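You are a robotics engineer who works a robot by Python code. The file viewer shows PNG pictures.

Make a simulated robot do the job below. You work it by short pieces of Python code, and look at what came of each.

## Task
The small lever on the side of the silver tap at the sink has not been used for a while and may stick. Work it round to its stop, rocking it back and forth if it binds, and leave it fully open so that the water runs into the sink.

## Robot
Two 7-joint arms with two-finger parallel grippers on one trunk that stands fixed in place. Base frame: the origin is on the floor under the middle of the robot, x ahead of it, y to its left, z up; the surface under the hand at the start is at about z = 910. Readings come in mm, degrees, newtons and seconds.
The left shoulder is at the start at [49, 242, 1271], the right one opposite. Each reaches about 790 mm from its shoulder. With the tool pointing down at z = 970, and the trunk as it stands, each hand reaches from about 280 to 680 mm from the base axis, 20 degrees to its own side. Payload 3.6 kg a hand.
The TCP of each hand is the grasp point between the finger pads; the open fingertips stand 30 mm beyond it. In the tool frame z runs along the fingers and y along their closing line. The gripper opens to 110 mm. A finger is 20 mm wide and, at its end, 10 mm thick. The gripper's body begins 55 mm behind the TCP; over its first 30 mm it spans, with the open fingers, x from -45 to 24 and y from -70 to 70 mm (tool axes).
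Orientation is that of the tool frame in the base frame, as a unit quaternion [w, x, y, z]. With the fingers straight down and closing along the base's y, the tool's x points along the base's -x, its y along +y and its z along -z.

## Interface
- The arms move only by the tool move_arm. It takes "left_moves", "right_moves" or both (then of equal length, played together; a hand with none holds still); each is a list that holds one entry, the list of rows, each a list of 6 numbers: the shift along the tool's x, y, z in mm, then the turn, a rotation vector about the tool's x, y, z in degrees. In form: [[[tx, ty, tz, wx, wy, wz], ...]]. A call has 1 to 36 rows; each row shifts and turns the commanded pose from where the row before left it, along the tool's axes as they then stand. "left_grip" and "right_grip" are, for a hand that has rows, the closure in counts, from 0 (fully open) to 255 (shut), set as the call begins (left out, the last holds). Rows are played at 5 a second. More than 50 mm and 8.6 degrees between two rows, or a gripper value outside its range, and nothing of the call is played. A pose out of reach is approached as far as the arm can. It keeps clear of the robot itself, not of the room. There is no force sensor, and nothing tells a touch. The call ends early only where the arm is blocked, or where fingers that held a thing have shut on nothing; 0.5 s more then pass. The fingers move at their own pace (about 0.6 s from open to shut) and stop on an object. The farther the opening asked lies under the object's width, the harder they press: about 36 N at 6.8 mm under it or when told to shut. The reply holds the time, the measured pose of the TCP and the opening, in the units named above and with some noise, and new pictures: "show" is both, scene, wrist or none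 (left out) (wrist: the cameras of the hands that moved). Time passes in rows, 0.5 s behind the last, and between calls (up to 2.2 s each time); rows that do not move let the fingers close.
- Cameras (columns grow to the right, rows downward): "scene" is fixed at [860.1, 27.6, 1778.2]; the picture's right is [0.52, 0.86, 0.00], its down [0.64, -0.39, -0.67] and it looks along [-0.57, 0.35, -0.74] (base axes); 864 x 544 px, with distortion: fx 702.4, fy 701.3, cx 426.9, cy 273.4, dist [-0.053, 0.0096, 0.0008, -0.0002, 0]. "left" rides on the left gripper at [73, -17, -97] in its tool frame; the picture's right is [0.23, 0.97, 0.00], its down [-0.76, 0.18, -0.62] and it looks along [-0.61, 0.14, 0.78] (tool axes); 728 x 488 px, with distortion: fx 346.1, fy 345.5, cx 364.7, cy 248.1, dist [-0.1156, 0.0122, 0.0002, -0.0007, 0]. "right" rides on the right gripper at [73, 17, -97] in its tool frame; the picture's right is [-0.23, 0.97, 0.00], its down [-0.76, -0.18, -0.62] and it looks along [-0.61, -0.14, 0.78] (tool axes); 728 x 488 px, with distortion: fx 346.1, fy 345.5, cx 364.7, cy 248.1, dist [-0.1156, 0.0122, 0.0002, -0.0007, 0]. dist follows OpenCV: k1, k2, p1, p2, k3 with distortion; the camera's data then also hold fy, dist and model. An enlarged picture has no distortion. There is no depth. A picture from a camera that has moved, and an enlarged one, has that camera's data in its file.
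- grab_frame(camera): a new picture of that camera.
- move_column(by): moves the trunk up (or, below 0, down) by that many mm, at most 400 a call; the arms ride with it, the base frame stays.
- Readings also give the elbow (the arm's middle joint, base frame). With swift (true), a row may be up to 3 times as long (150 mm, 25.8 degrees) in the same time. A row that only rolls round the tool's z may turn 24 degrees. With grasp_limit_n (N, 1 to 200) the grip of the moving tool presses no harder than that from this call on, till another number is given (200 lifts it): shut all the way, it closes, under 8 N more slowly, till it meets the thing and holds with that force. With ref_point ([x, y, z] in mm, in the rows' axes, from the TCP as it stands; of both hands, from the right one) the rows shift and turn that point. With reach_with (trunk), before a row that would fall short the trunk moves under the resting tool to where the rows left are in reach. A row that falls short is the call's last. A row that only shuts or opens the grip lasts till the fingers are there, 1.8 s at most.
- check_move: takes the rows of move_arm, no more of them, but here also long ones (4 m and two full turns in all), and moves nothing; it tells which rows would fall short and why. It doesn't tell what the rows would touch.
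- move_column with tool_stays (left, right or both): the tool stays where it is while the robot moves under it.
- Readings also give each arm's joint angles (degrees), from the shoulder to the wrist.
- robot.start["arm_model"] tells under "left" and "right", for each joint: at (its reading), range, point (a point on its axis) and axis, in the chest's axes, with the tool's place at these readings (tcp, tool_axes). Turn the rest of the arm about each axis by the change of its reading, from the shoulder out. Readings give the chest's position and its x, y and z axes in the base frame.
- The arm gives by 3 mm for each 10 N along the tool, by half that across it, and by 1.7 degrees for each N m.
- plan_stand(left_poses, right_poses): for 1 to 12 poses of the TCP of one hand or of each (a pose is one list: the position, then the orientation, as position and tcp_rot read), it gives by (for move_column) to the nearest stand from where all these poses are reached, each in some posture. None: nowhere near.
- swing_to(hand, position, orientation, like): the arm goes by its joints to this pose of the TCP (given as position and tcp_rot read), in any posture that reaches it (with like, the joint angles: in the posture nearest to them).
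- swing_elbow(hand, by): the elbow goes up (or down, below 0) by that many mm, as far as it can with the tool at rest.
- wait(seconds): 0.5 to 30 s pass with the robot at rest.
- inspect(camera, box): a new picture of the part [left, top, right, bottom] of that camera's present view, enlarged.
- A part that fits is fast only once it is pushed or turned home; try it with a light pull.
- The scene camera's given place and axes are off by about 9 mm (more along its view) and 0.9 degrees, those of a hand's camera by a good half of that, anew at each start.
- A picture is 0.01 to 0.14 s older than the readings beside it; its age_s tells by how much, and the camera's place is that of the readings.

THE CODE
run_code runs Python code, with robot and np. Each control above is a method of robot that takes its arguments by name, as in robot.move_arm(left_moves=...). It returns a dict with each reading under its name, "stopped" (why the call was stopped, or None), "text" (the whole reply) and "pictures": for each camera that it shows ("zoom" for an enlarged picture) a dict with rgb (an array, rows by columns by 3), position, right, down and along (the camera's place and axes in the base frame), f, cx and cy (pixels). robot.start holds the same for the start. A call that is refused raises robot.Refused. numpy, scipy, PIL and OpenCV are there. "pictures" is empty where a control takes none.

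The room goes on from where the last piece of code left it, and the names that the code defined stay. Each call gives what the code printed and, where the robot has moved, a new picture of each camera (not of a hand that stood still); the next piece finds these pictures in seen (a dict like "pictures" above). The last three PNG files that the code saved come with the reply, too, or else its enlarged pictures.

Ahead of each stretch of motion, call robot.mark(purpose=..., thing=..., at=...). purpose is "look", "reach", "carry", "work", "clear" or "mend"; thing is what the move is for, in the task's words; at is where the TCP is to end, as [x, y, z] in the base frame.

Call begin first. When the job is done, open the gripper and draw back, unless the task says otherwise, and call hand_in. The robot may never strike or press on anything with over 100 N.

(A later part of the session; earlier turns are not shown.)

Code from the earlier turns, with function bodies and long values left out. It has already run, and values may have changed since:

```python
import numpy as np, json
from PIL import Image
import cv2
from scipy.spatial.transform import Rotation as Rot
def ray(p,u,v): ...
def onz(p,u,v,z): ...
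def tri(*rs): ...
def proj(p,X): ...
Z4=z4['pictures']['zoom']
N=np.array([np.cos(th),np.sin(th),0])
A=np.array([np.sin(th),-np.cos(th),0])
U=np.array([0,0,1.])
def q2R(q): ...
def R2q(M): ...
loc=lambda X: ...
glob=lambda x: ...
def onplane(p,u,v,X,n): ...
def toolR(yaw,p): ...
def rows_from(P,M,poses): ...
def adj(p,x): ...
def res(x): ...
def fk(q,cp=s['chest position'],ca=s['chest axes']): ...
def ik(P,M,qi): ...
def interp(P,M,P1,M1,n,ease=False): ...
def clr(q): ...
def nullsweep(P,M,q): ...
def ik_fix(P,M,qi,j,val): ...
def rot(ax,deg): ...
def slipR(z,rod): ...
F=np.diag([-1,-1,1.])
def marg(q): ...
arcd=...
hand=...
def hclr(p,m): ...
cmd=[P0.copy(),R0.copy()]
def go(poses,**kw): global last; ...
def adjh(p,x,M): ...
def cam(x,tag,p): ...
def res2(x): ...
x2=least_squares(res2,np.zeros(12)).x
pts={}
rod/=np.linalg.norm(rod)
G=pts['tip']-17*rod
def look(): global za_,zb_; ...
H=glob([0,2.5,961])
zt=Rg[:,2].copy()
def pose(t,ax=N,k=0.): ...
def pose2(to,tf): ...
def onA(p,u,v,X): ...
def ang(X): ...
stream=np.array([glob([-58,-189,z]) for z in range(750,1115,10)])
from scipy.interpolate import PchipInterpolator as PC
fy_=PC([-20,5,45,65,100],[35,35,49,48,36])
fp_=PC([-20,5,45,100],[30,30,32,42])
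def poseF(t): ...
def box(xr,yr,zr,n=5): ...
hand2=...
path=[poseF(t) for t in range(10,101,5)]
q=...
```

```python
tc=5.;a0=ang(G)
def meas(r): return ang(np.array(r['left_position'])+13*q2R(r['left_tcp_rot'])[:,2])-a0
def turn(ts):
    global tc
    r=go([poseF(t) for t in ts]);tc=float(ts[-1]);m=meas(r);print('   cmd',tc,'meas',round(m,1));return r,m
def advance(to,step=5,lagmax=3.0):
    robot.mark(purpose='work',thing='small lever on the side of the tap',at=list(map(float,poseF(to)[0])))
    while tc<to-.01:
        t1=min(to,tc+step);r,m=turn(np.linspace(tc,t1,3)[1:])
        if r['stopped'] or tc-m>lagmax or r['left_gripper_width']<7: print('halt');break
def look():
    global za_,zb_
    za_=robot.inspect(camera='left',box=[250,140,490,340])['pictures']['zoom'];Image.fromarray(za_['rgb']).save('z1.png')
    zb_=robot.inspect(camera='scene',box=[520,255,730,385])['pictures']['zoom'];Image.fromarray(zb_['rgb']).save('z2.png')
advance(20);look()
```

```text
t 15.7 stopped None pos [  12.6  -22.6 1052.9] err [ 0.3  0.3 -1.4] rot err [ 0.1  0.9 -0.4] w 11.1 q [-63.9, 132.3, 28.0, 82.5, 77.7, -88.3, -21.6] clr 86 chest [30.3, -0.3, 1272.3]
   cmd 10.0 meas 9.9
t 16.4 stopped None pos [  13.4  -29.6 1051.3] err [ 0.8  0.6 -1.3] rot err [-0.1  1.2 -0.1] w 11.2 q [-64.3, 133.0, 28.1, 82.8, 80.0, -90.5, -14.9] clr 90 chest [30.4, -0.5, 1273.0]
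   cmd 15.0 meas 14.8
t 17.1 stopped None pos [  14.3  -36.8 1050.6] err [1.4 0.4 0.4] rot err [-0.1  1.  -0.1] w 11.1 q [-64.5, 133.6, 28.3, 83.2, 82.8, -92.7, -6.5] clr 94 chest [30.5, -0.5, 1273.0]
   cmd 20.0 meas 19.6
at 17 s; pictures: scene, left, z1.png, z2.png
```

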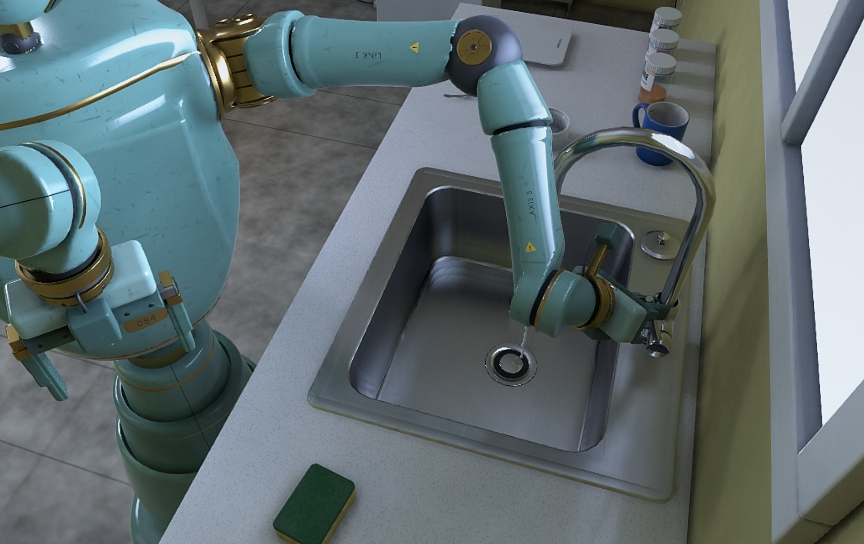

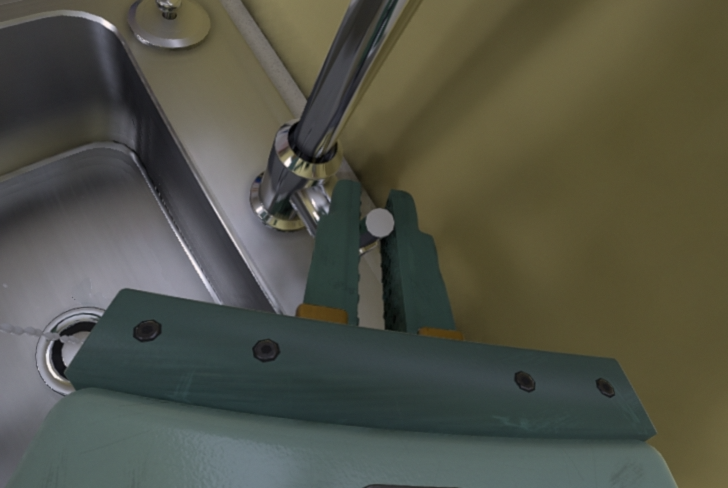

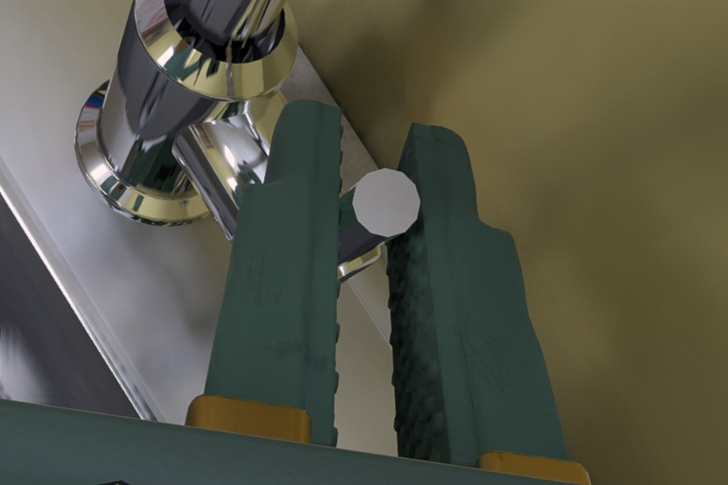

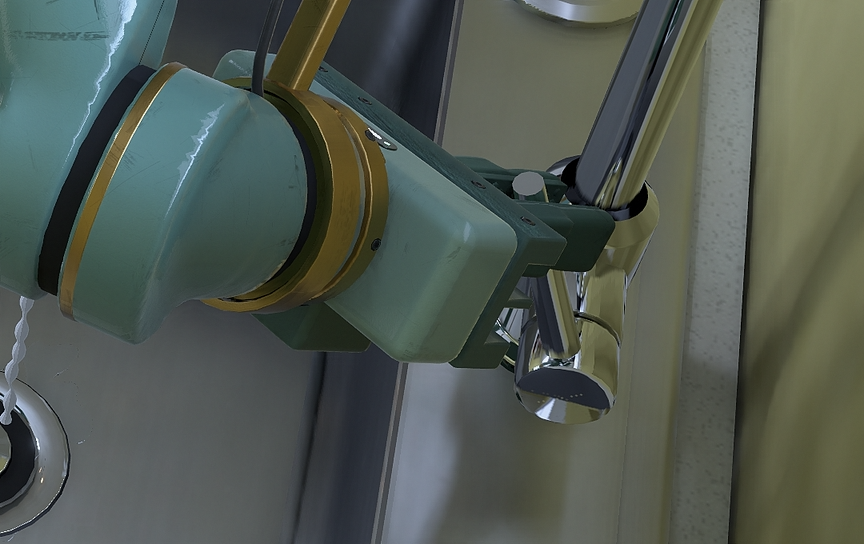

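```python
print('lever',ang(onA(cam(x2,None,zb_),528,184,pts['tip']))-ang(pts['tip']))
advance(55);look()
```

```text
lever 20.121951279891643
t 18.2 stopped None pos [  14.1  -43.2 1047.5] err [0.9 0.7 0.2] rot err [-0.2  0.7 -0.1] w 11.2 q [-65.0, 134.4, 28.4, 83.0, 85.8, -94.6, 3.1] clr 97 chest [30.6, -0.7, 1273.0]
   cmd 25.0 meas 24.5
t 19.1 stopped None pos [  14.9  -50.4 1043.6] err [ 1.4 -0.  -0.1] rot err [-0.2  0.5 -0.2] w 11.2 q [-65.8, 134.5, 29.7, 82.7, 88.6, -97.2, 13.5] clr 98 chest [31.6, 0.4, 1270.9]
   cmd 30.0 meas 30.0
t 19.8 stopped None pos [  15.4  -56.5 1039.5] err [ 1.6  0.  -0.1] rot err [-0.4  0.3 -0.3] w 11.2 q [-66.2, 135.4, 29.5, 82.4, 91.2, -98.2, 24.3] clr 101 chest [31.5, 0.7, 1270.8]
   cmd 35.0 meas 35.0
t 20.7 stopped None pos [  14.6  -61.9 1035. ] err [0.5 0.4 0.1] rot err [-0.6  0.4 -0.1] w 11.2 q [-66.4, 136.1, 29.2, 82.2, 93.6, -98.9, 34.4] clr 104 chest [30.9, 0.6, 1271.8]
   cmd 40.0 meas 39.8
t 21.5 stopped None pos [  14.4  -61.9 1035.7] err [0.4 5.9 6. ] rot err [-1.6  1.   0. ] w 13.5 q [-66.6, 136.7, 29.1, 81.0, 95.3, -98.9, 42.0] clr 106 chest [31.4, 0.4, 1272.0]
   cmd 45.0 meas 39.7
halt
at 21 s; pictures: scene, left, z1.png, z2.png
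```

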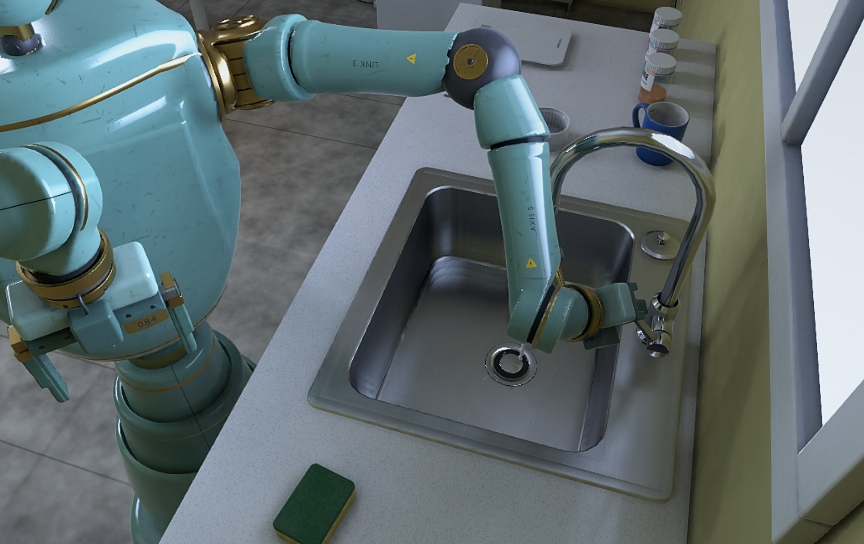

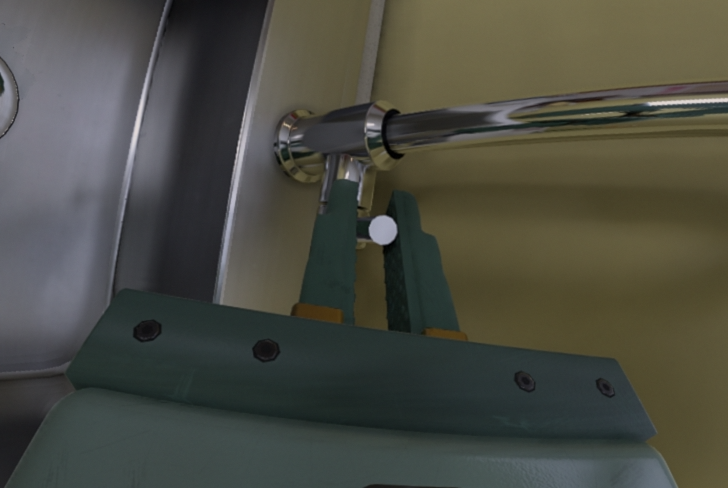

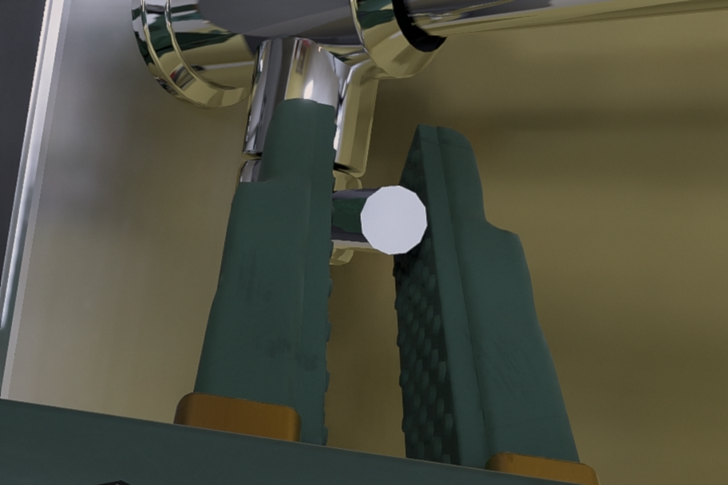

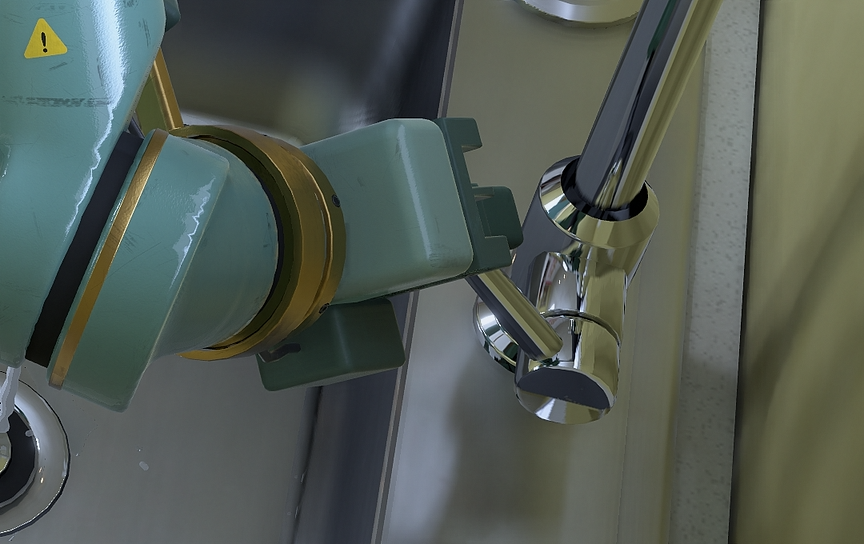

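```python
Rtip=np.linalg.norm((pts['tip']-H)-((pts['tip']-H)@A)*A)
def lever_from(p,tag,u,v):
    o,d=ray(cam(x2,tag,p),u,v);ts=np.arange(-10,130,.05)
    X=H+Rot.from_rotvec(np.radians(ts)[:,None]*A).apply(pts['tip']-H)
    e=np.linalg.norm(np.cross(X-o,d),axis=1)+ (np.abs(ts-tc)>30)*99;i=e.argmin();return round(ts[i],2),round(e[i],2)
print(lever_from(za_,q2R(last['left_tcp_rot']),393,219))
robot.mark(purpose='work',thing='small lever on the side of the tap',at=list(map(float,poseF(43)[0])))
r,m=turn([41,37,33,30,29,32,36,39,41.5,43]);look()
```

```text
(np.float64(40.3), np.float64(0.55))
t 23.7 stopped None pos [  13.8  -62.  1035.9] err [-0.3  3.6  4.1] rot err [-1.8  0.9  0.1] w 12.5 q [-65.9, 137.4, 27.6, 81.2, 95.8, -97.9, 38.4] clr 108 chest [32.0, 2.0, 1271.6]
   cmd 43.0 meas 39.6
at 24 s; pictures: scene, z1.png, z2.png
```

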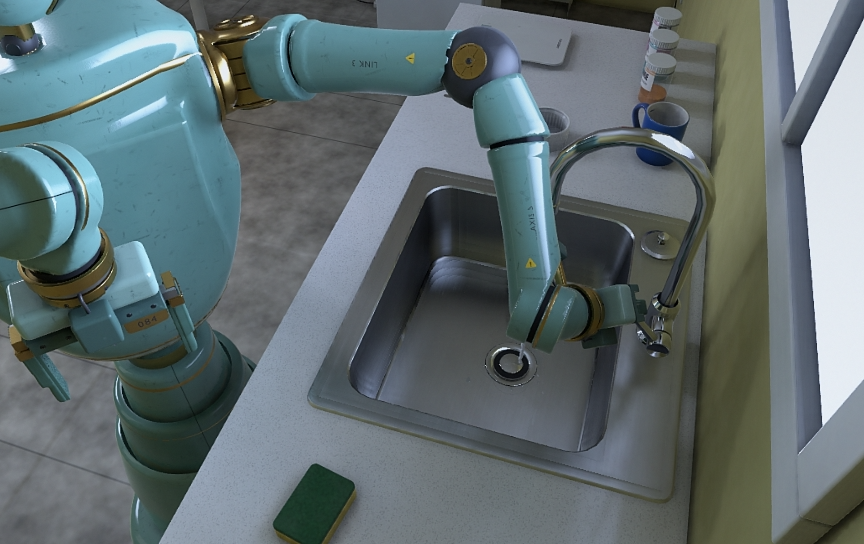

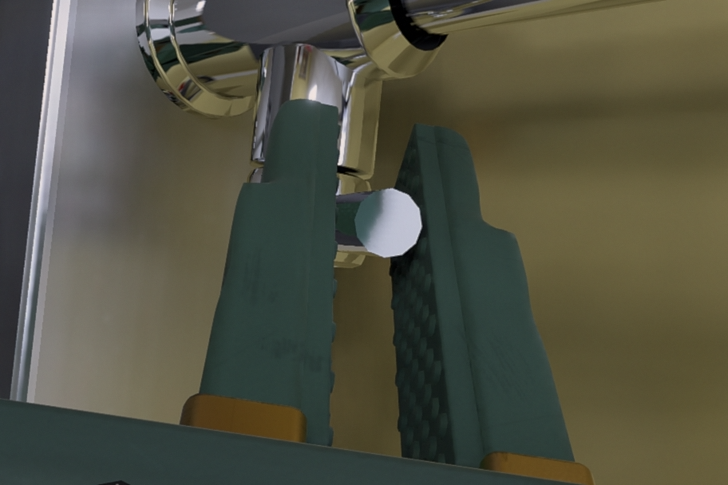

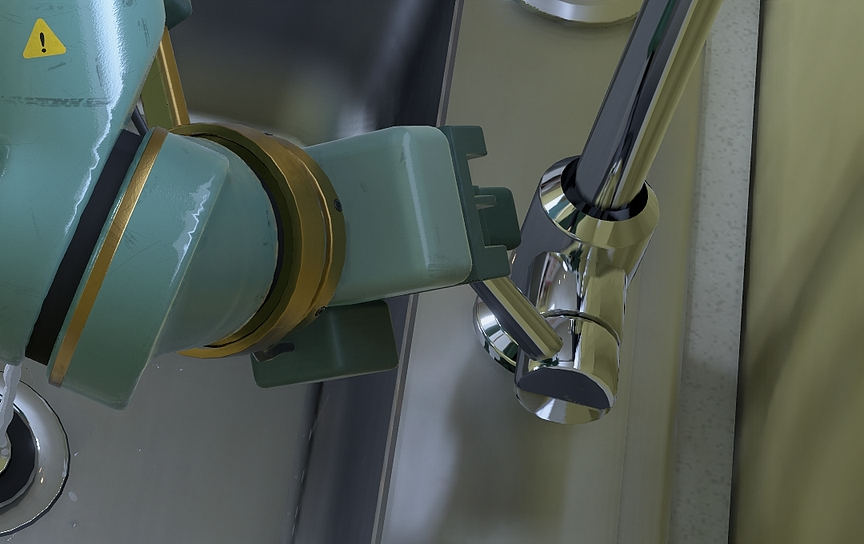

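```python
print(lever_from(za_,q2R(last['left_tcp_rot']),388,222))
def rock(at,back=13,over=4.2):
    robot.mark(purpose='work',thing='small lever on the side of the tap',at=list(map(float,poseF(at+over)[0])))
    lo_=at-back;n1=int(np.ceil((tc-lo_)/3.9));n2=int(np.ceil(back/3.9))
    return turn(list(np.linspace(tc,lo_,n1+1)[1:])+list(np.linspace(lo_,at,n2+1)[1:])+[at+over*.55,at+over])
for i in range(3):
    r,m=rock(39.7)
    if r['stopped'] or m>41.5: break
look()
```

```text
(np.float64(39.95), np.float64(0.63))
t 26.1 stopped None pos [  13.9  -62.1 1035.9] err [-0.2  4.5  5. ] rot err [-1.5  1.  -0.1] w 13.3 q [-66.0, 137.4, 27.6, 81.2, 95.7, -97.9, 40.1] clr 108 chest [31.9, 1.8, 1271.7]
   cmd 43.900000000000006 meas 39.6
t 28.6 stopped None pos [  14.   -61.7 1035.6] err [-0.1  5.   4.7] rot err [-1.7  0.9  0. ] w 12.6 q [-66.2, 137.4, 27.7, 80.9, 95.9, -97.7, 39.8] clr 107 chest [31.4, 0.9, 1272.2]
   cmd 43.900000000000006 meas 39.6
t 31.1 stopped None pos [  14.8  -61.8 1034.3] err [0.8 4.9 3.4] rot err [-1.7  1.1 -0.2] w 12.6 q [-66.2, 137.5, 27.7, 80.9, 95.8, -97.7, 39.6] clr 108 chest [30.0, 0.1, 1271.7]
   cmd 43.900000000000006 meas 40.2
at 31 s; pictures: scene, z1.png, z2.png
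```

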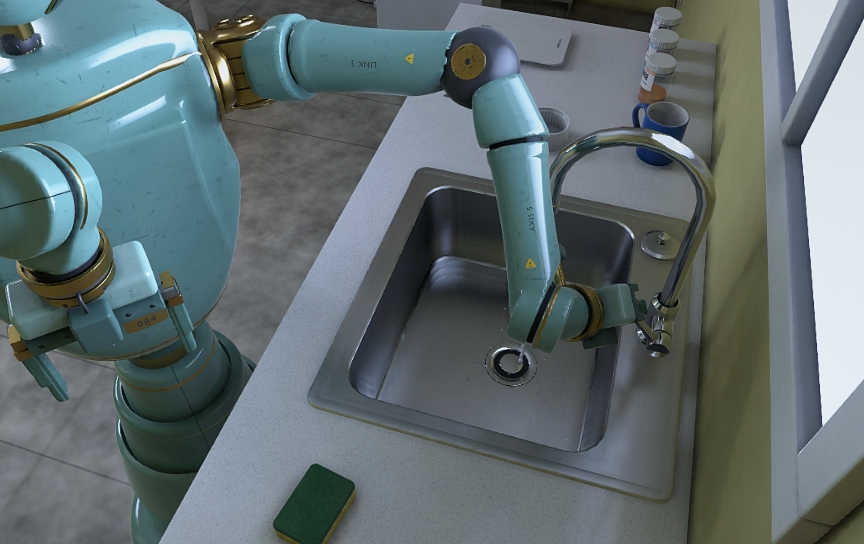

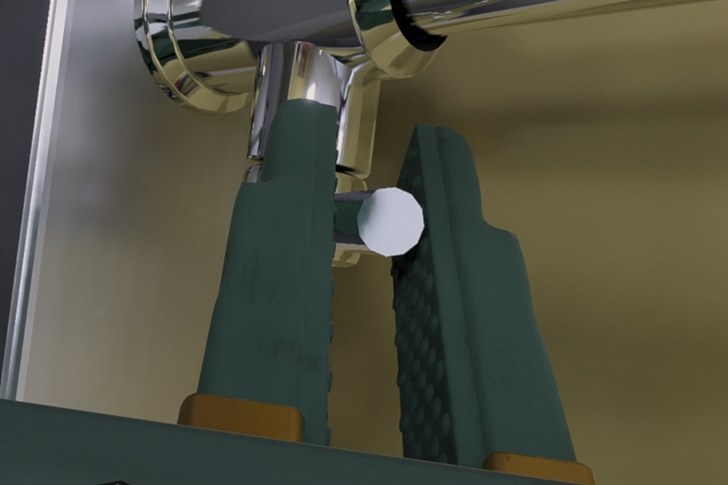

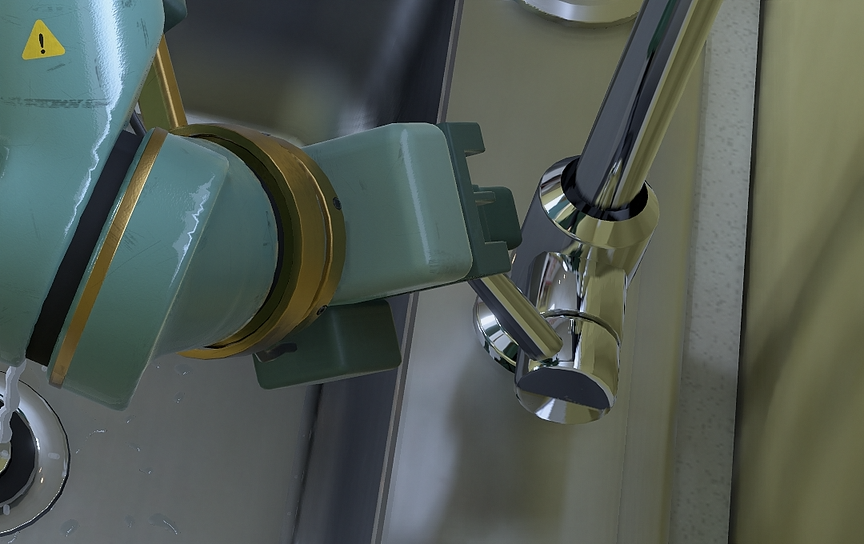

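```python
print(lever_from(za_,q2R(last['left_tcp_rot']),390.5,221))
def hubzoom(): return robot.inspect(camera='scene',box=[600,290,700,370])['pictures']['zoom']
def drainzoom(): return robot.inspect(camera='scene',box=[470,310,580,400])['pictures']['zoom']
hA=hubzoom();dA=drainzoom()
robot.mark(purpose='work',thing='small lever on the side of the tap',at=list(map(float,poseF(14)[0])))
r,m=turn(np.linspace(tc,14,9)[1:]);hB=hubzoom();dB=drainzoom()
robot.mark(purpose='work',thing='small lever on the side of the tap',at=list(map(float,poseF(45)[0])))
if not r['stopped']: r,m=turn(list(np.linspace(tc,40,8)[1:])+[42.5,45])
hC=hubzoom();dC=drainzoom()
Image.fromarray(np.concatenate([np.concatenate([h['rgb'][:,150:750] for h in(hA,hB,hC)],1),np.concatenate([h['rgb'][:,150:750] for h in(dA,dB,dC)],1)],0)).save('z1.png')
```

```text
(np.float64(40.3), np.float64(0.83))
t 33.1 stopped None pos [  12.8  -30.7 1052.8] err [ 0.3 -2.  -0.2] rot err [ 0.  -0.5 -0.3] w 11.6 q [-62.1, 133.2, 25.2, 84.2, 79.5, -87.5, -15.3] clr 91 chest [30.2, -0.5, 1271.4]
   cmd 14.0 meas 15.2
t 35.3 stopped None pos [  14.3  -61.5 1034.7] err [0.2 6.3 5. ] rot err [-1.2  1.1  0.3] w 13.4 q [-66.7, 137.9, 27.3, 80.6, 95.7, -97.5, 42.5] clr 108 chest [30.0, 0.6, 1275.0]
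   cmd 45.0 meas 39.8
at 35 s; pictures: scene, z1.png
```

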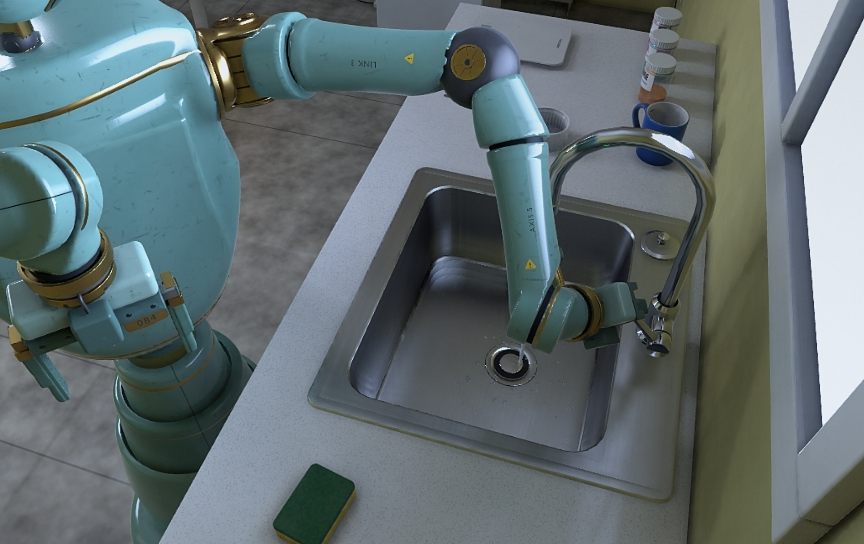

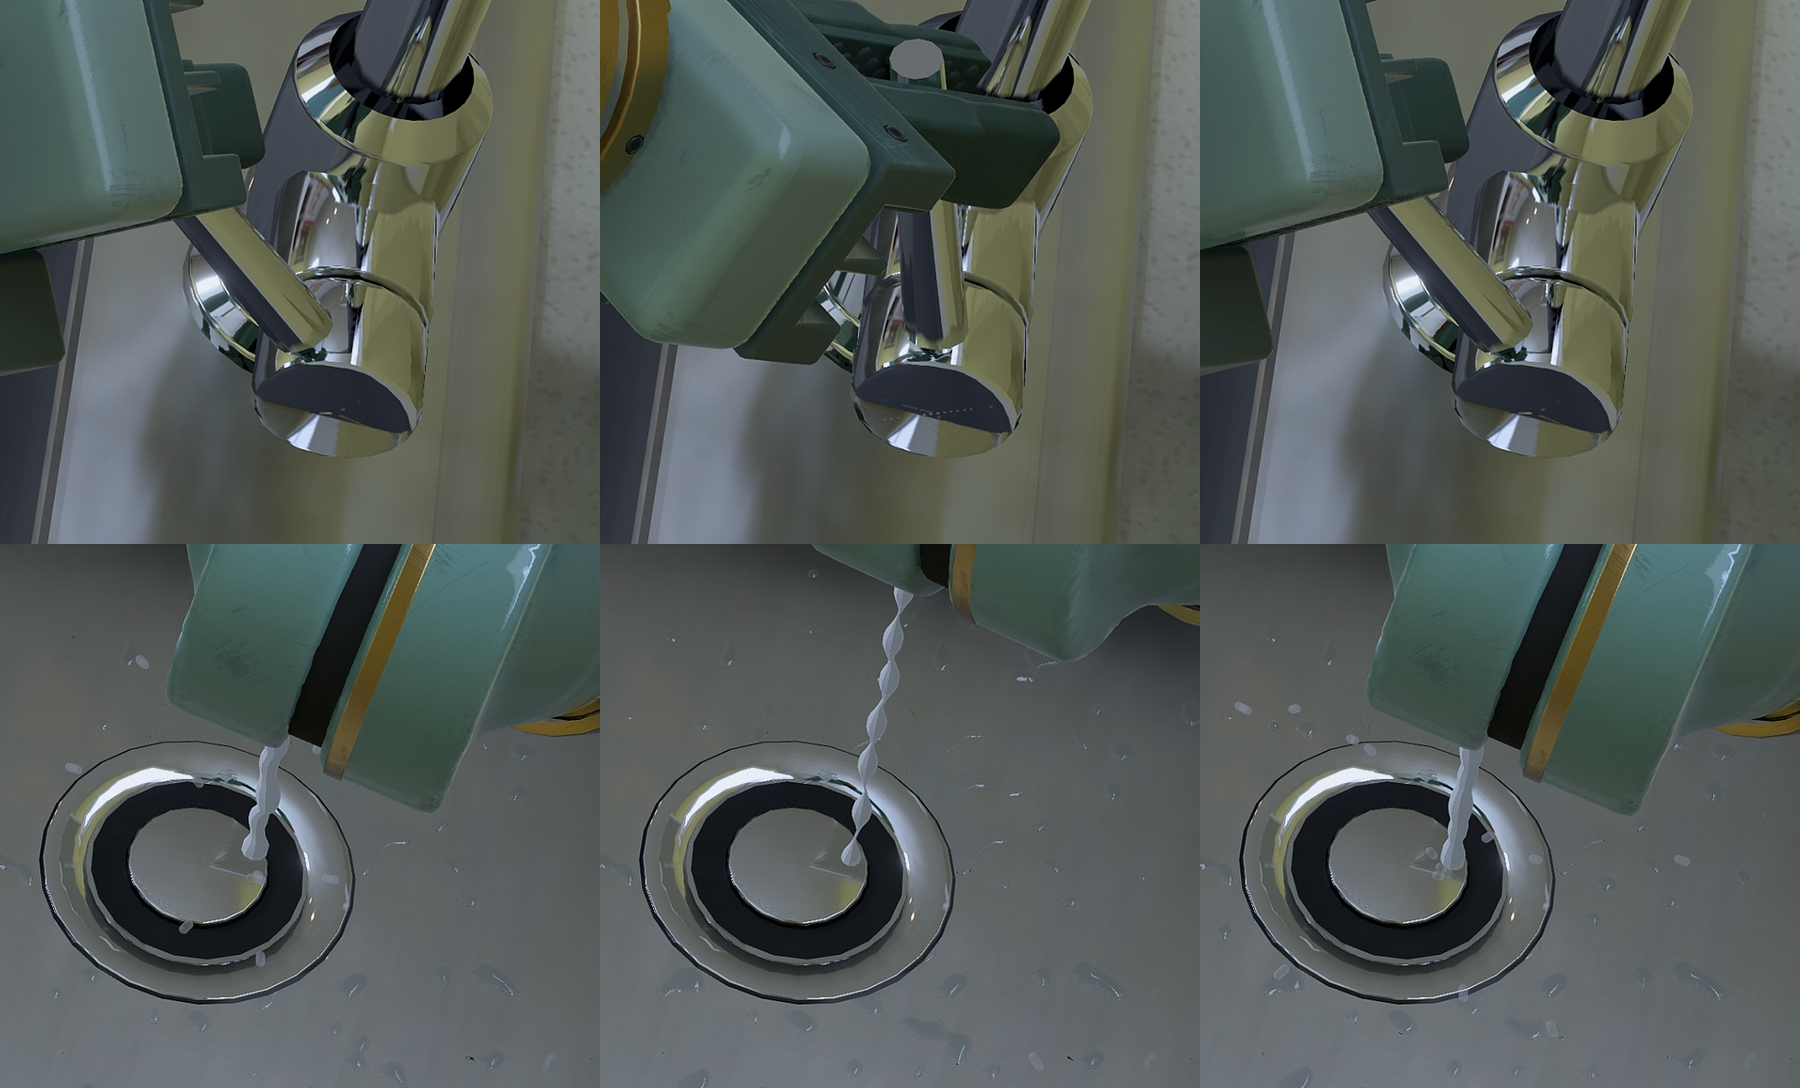

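```python
def g(h): return cv2.GaussianBlur(cv2.cvtColor(h['rgb'],cv2.COLOR_RGB2GRAY).astype(np.float32),(0,0),1)
a_,c_=g(hA),g(hC);mask=np.zeros(a_.shape,np.uint8);cv2.line(mask,(150+225,235),(150+280,295),1,36)
best=min((np.mean((cv2.warpAffine(c_,np.float32([[1,0,dx],[0,1,0]]),c_.shape[::-1])-a_)[mask>0]**2),dx) for dx in np.arange(-4,4,.1))
print('shift px',best,'px per deg',np.diff(proj(cam(x2,None,hA),np.array([H+rot(A,t)@(pts['root']+25*rod-H) for t in(40,41)])),axis=0))
p1,m1=poseF(42);pe=p1-85*m1[:,2]+35*U
out=[(p1,m1),(p1-2*m1[:,2],m1)]+[(p1-85*m1[:,2]*e+35*U*e*e,m1) for e in (.1,.25,.45,.67,.85,.96,1)]
q=np.array(last['left_joint angles'])
for p,m in out:
    q=ik(p,m,q);hp=p+hand2@m.T
    print(loc(p).round(),q.round(),'arm',round(clr(q)),'hand-spout',round(np.linalg.norm(hp[:,None]-arcd[None],axis=2).min()-12),'stream',round(np.linalg.norm(hp[:,None]-stream[None],axis=2).min()))
print(robot.check_move(left_moves=[rows_from(*cmd,out)])['text'])
```

```text
shift px (np.float32(0.13377436), np.float64(3.552713678800501e-15)) px per deg [[-3.133  0.726]]
[  14.  -65. 1033.] [-66. 138.  26.  82.  94. -96.  39.] arm 109 hand-spout 38 stream 45
[  15.  -66. 1034.] [-66. 138.  26.  82.  95. -97.  39.] arm 110 hand-spout 39 stream 46
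[  19.  -69. 1038.] [-65. 138.  26.  83.  95. -98.  40.] arm 114 hand-spout 41 stream 49
[  28.  -76. 1046.] [-64. 139.  26.  85.  97. -99.  41.] arm 123 hand-spout 46 stream 57
[  39.  -86. 1060.] [ -61.  140.   26.   87.  100. -102.   43.] arm 137 hand-spout 58 stream 71
[  50.  -96. 1079.] [ -58.  142.   26.   89.  103. -104.   44.] arm 154 hand-spout 71 stream 90
[  60. -105. 1096.] [ -56.  143.   26.   91.  107. -107.   45.] arm 163 hand-spout 81 stream 108
[  66. -110. 1108.] [ -54.  144.   26.   92.  109. -108.   46.] arm 167 hand-spout 89 stream 120
[  68. -112. 1113.] [ -53.  144.   26.   92.  109. -108.   46.] arm 169 hand-spout 91 stream 122
every row is in reach
at 35 s; pictures: scene
```

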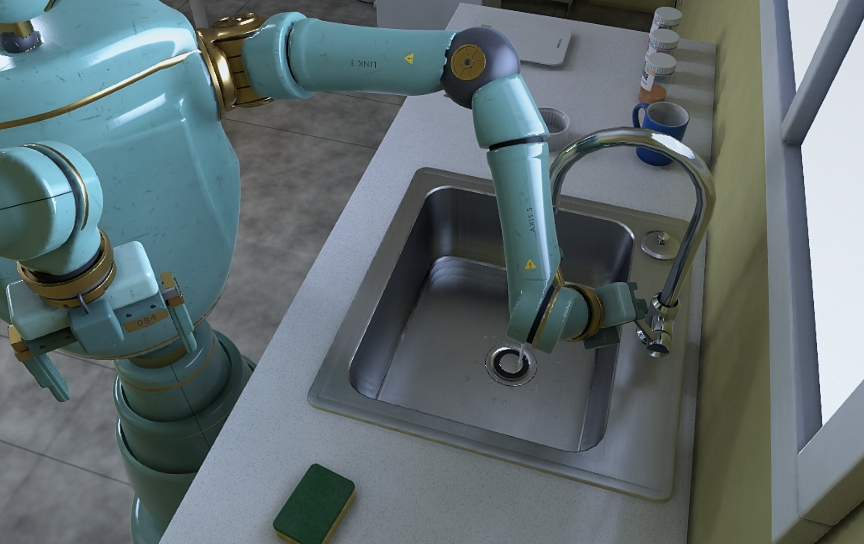

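```python
robot.mark(purpose='clear',thing='small lever on the side of the tap',at=list(map(float,out[-1][0])))
r=go(out,left_grip=0)
hD=hubzoom();c_=g(hD)
print(min((np.mean((cv2.warpAffine(c_,np.float32([[1,0,dx],[0,1,0]]),c_.shape[::-1])-a_)[mask>0]**2),dx) for dx in np.arange(-10,10,.1)))
Image.fromarray(hD['rgb']).save('z1.png')
zl=robot.inspect(camera='left',box=[180,100,480,300])['pictures']['zoom'];Image.fromarray(zl['rgb']).save('z2.png')
Image.fromarray(robot.inspect(camera='scene',box=[300,130,730,510])['pictures']['zoom']['rgb']).save('z3.png')
```

```text
t 37.5 stopped None pos [  67.3 -113.  1111.2] err [-1.1 -0.9 -1.4] rot err [-0.2  0.1  0.1] w 109.7 q [-54.9, 141.0, 30.4, 92.9, 109.1, -113.8, 47.5] clr 168 chest [29.3, 0.9, 1270.9]
(np.float32(0.22226866), np.float64(-3.552713678800501e-14))
at 37 s; pictures: scene, left, z1.png, z2.png, z3.png
```

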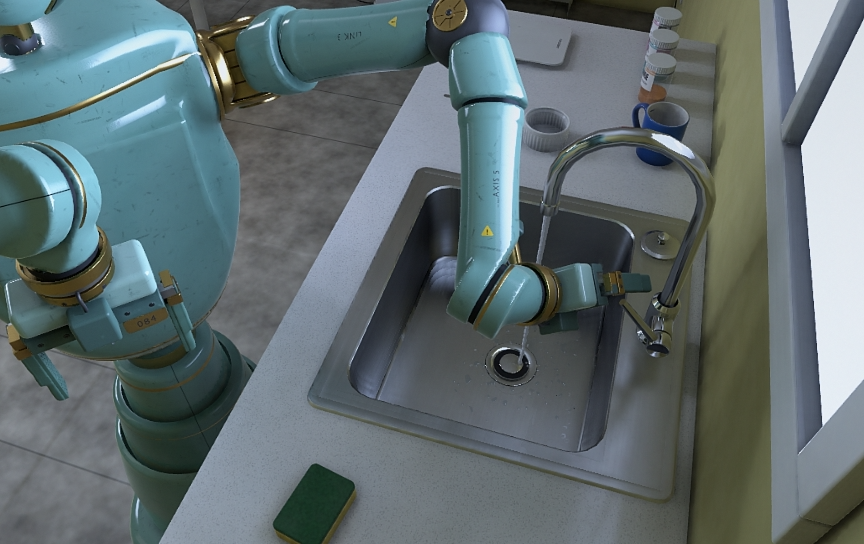

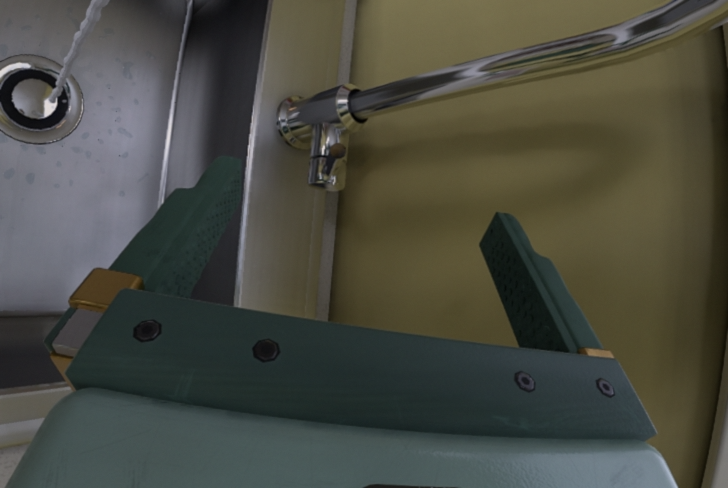

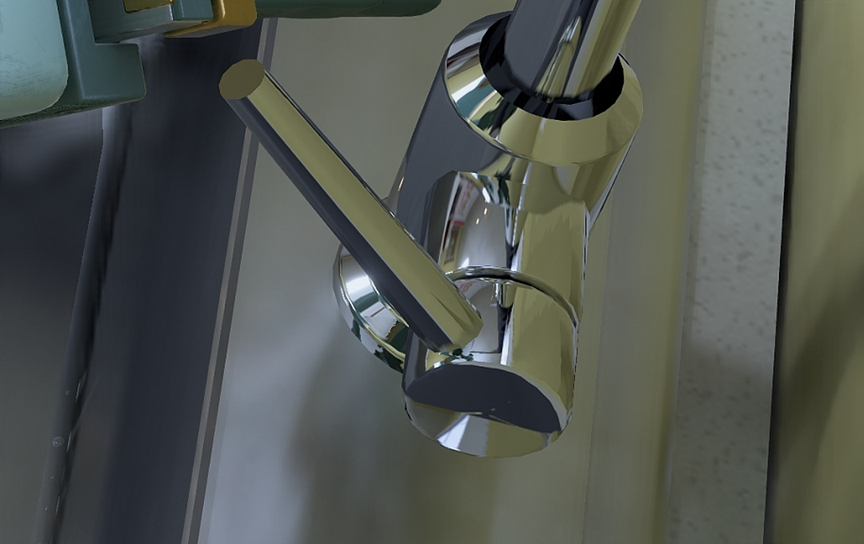

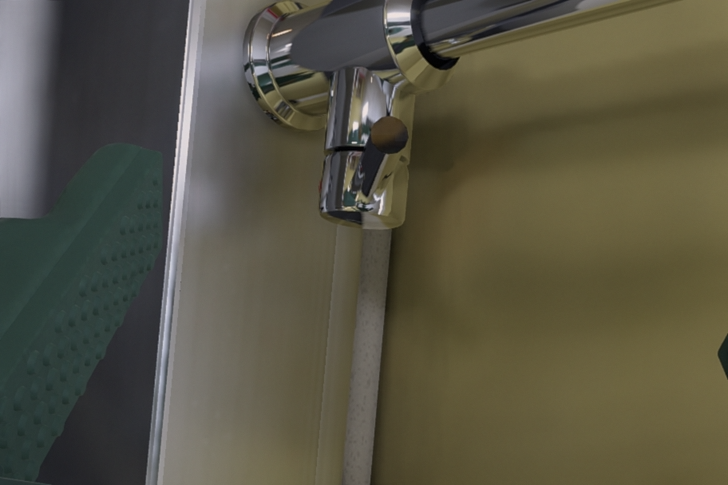

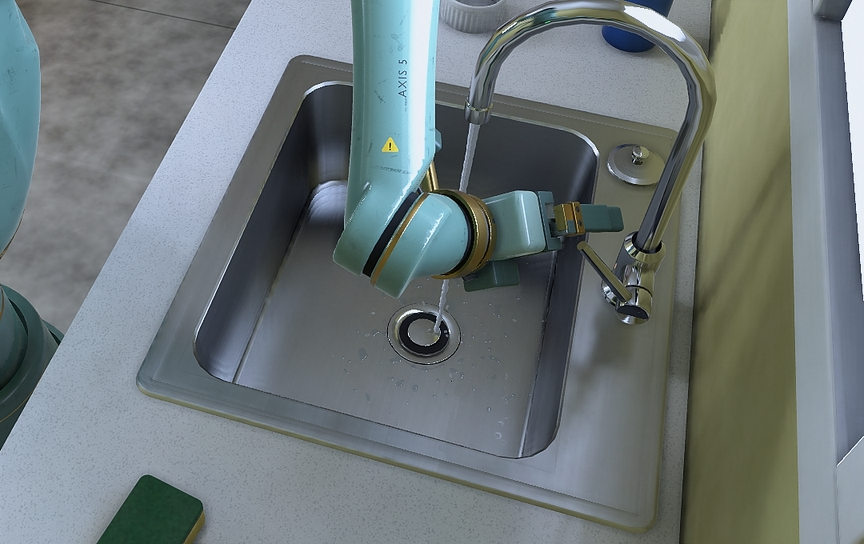

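```python
Rl=q2R(last['left_tcp_rot'])
t=tri(ray(cam(x2,None,hD),242,79),ray(cam(x2,Rl,zl),389,134));print(loc(t[0]),t[1],ang(t[0])-ang(pts['tip']),lever_from(hD,None,242,79))
print('chord angle',2*np.degrees(np.arcsin(np.linalg.norm(t[0]-pts['tip'])/2/Rtip)))
pl=np.array(last['left_position']);print('finger-lever',[np.linalg.norm(pl+Rl@[0,sg*55,30]-t[0]).round() for sg in(-1,1)])
zs=robot.inspect(camera='scene',box=[480,100,800,400])['pictures']['zoom']
Image.fromarray(np.concatenate([Z4['rgb'],zs['rgb']],1)).save('z1.png')
Image.fromarray(robot.inspect(camera='scene',box=[500,190,600,275])['pictures']['zoom']['rgb']).save('z2.png')
Image.fromarray(hubzoom()['rgb']).save('z3.png')
```

```text
[   7.39   -66.741 1041.373] [1.0, 1.0] 40.11531797035989 (np.float64(39.9), np.float64(0.81))
chord angle 40.279536192672325
finger-lever [np.float64(81.0), np.float64(102.0)]
at 37 s; pictures: z1.png, z2.png, z3.png
```

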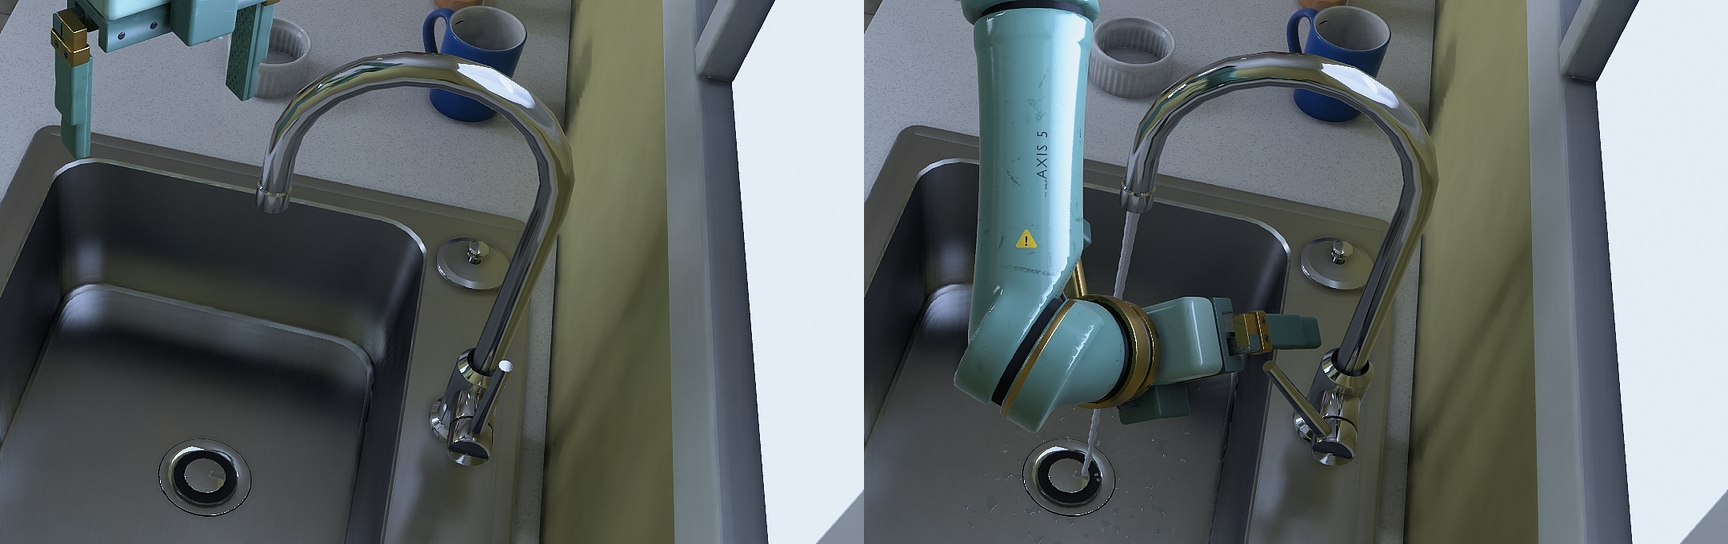

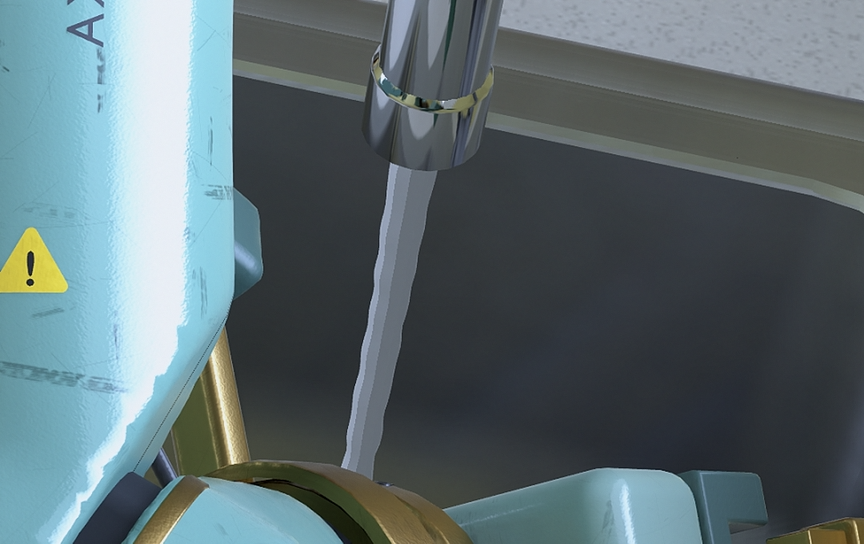

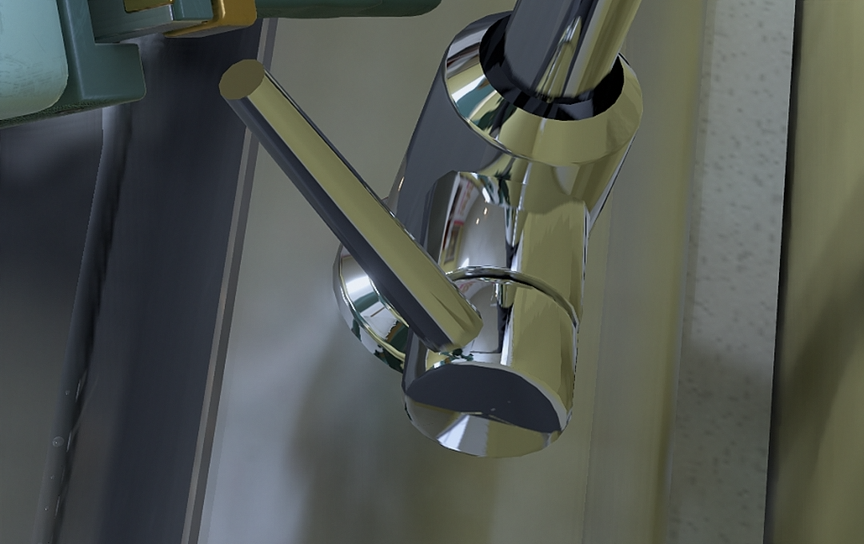

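Request:
hand_in()

```text
Handed in.
```

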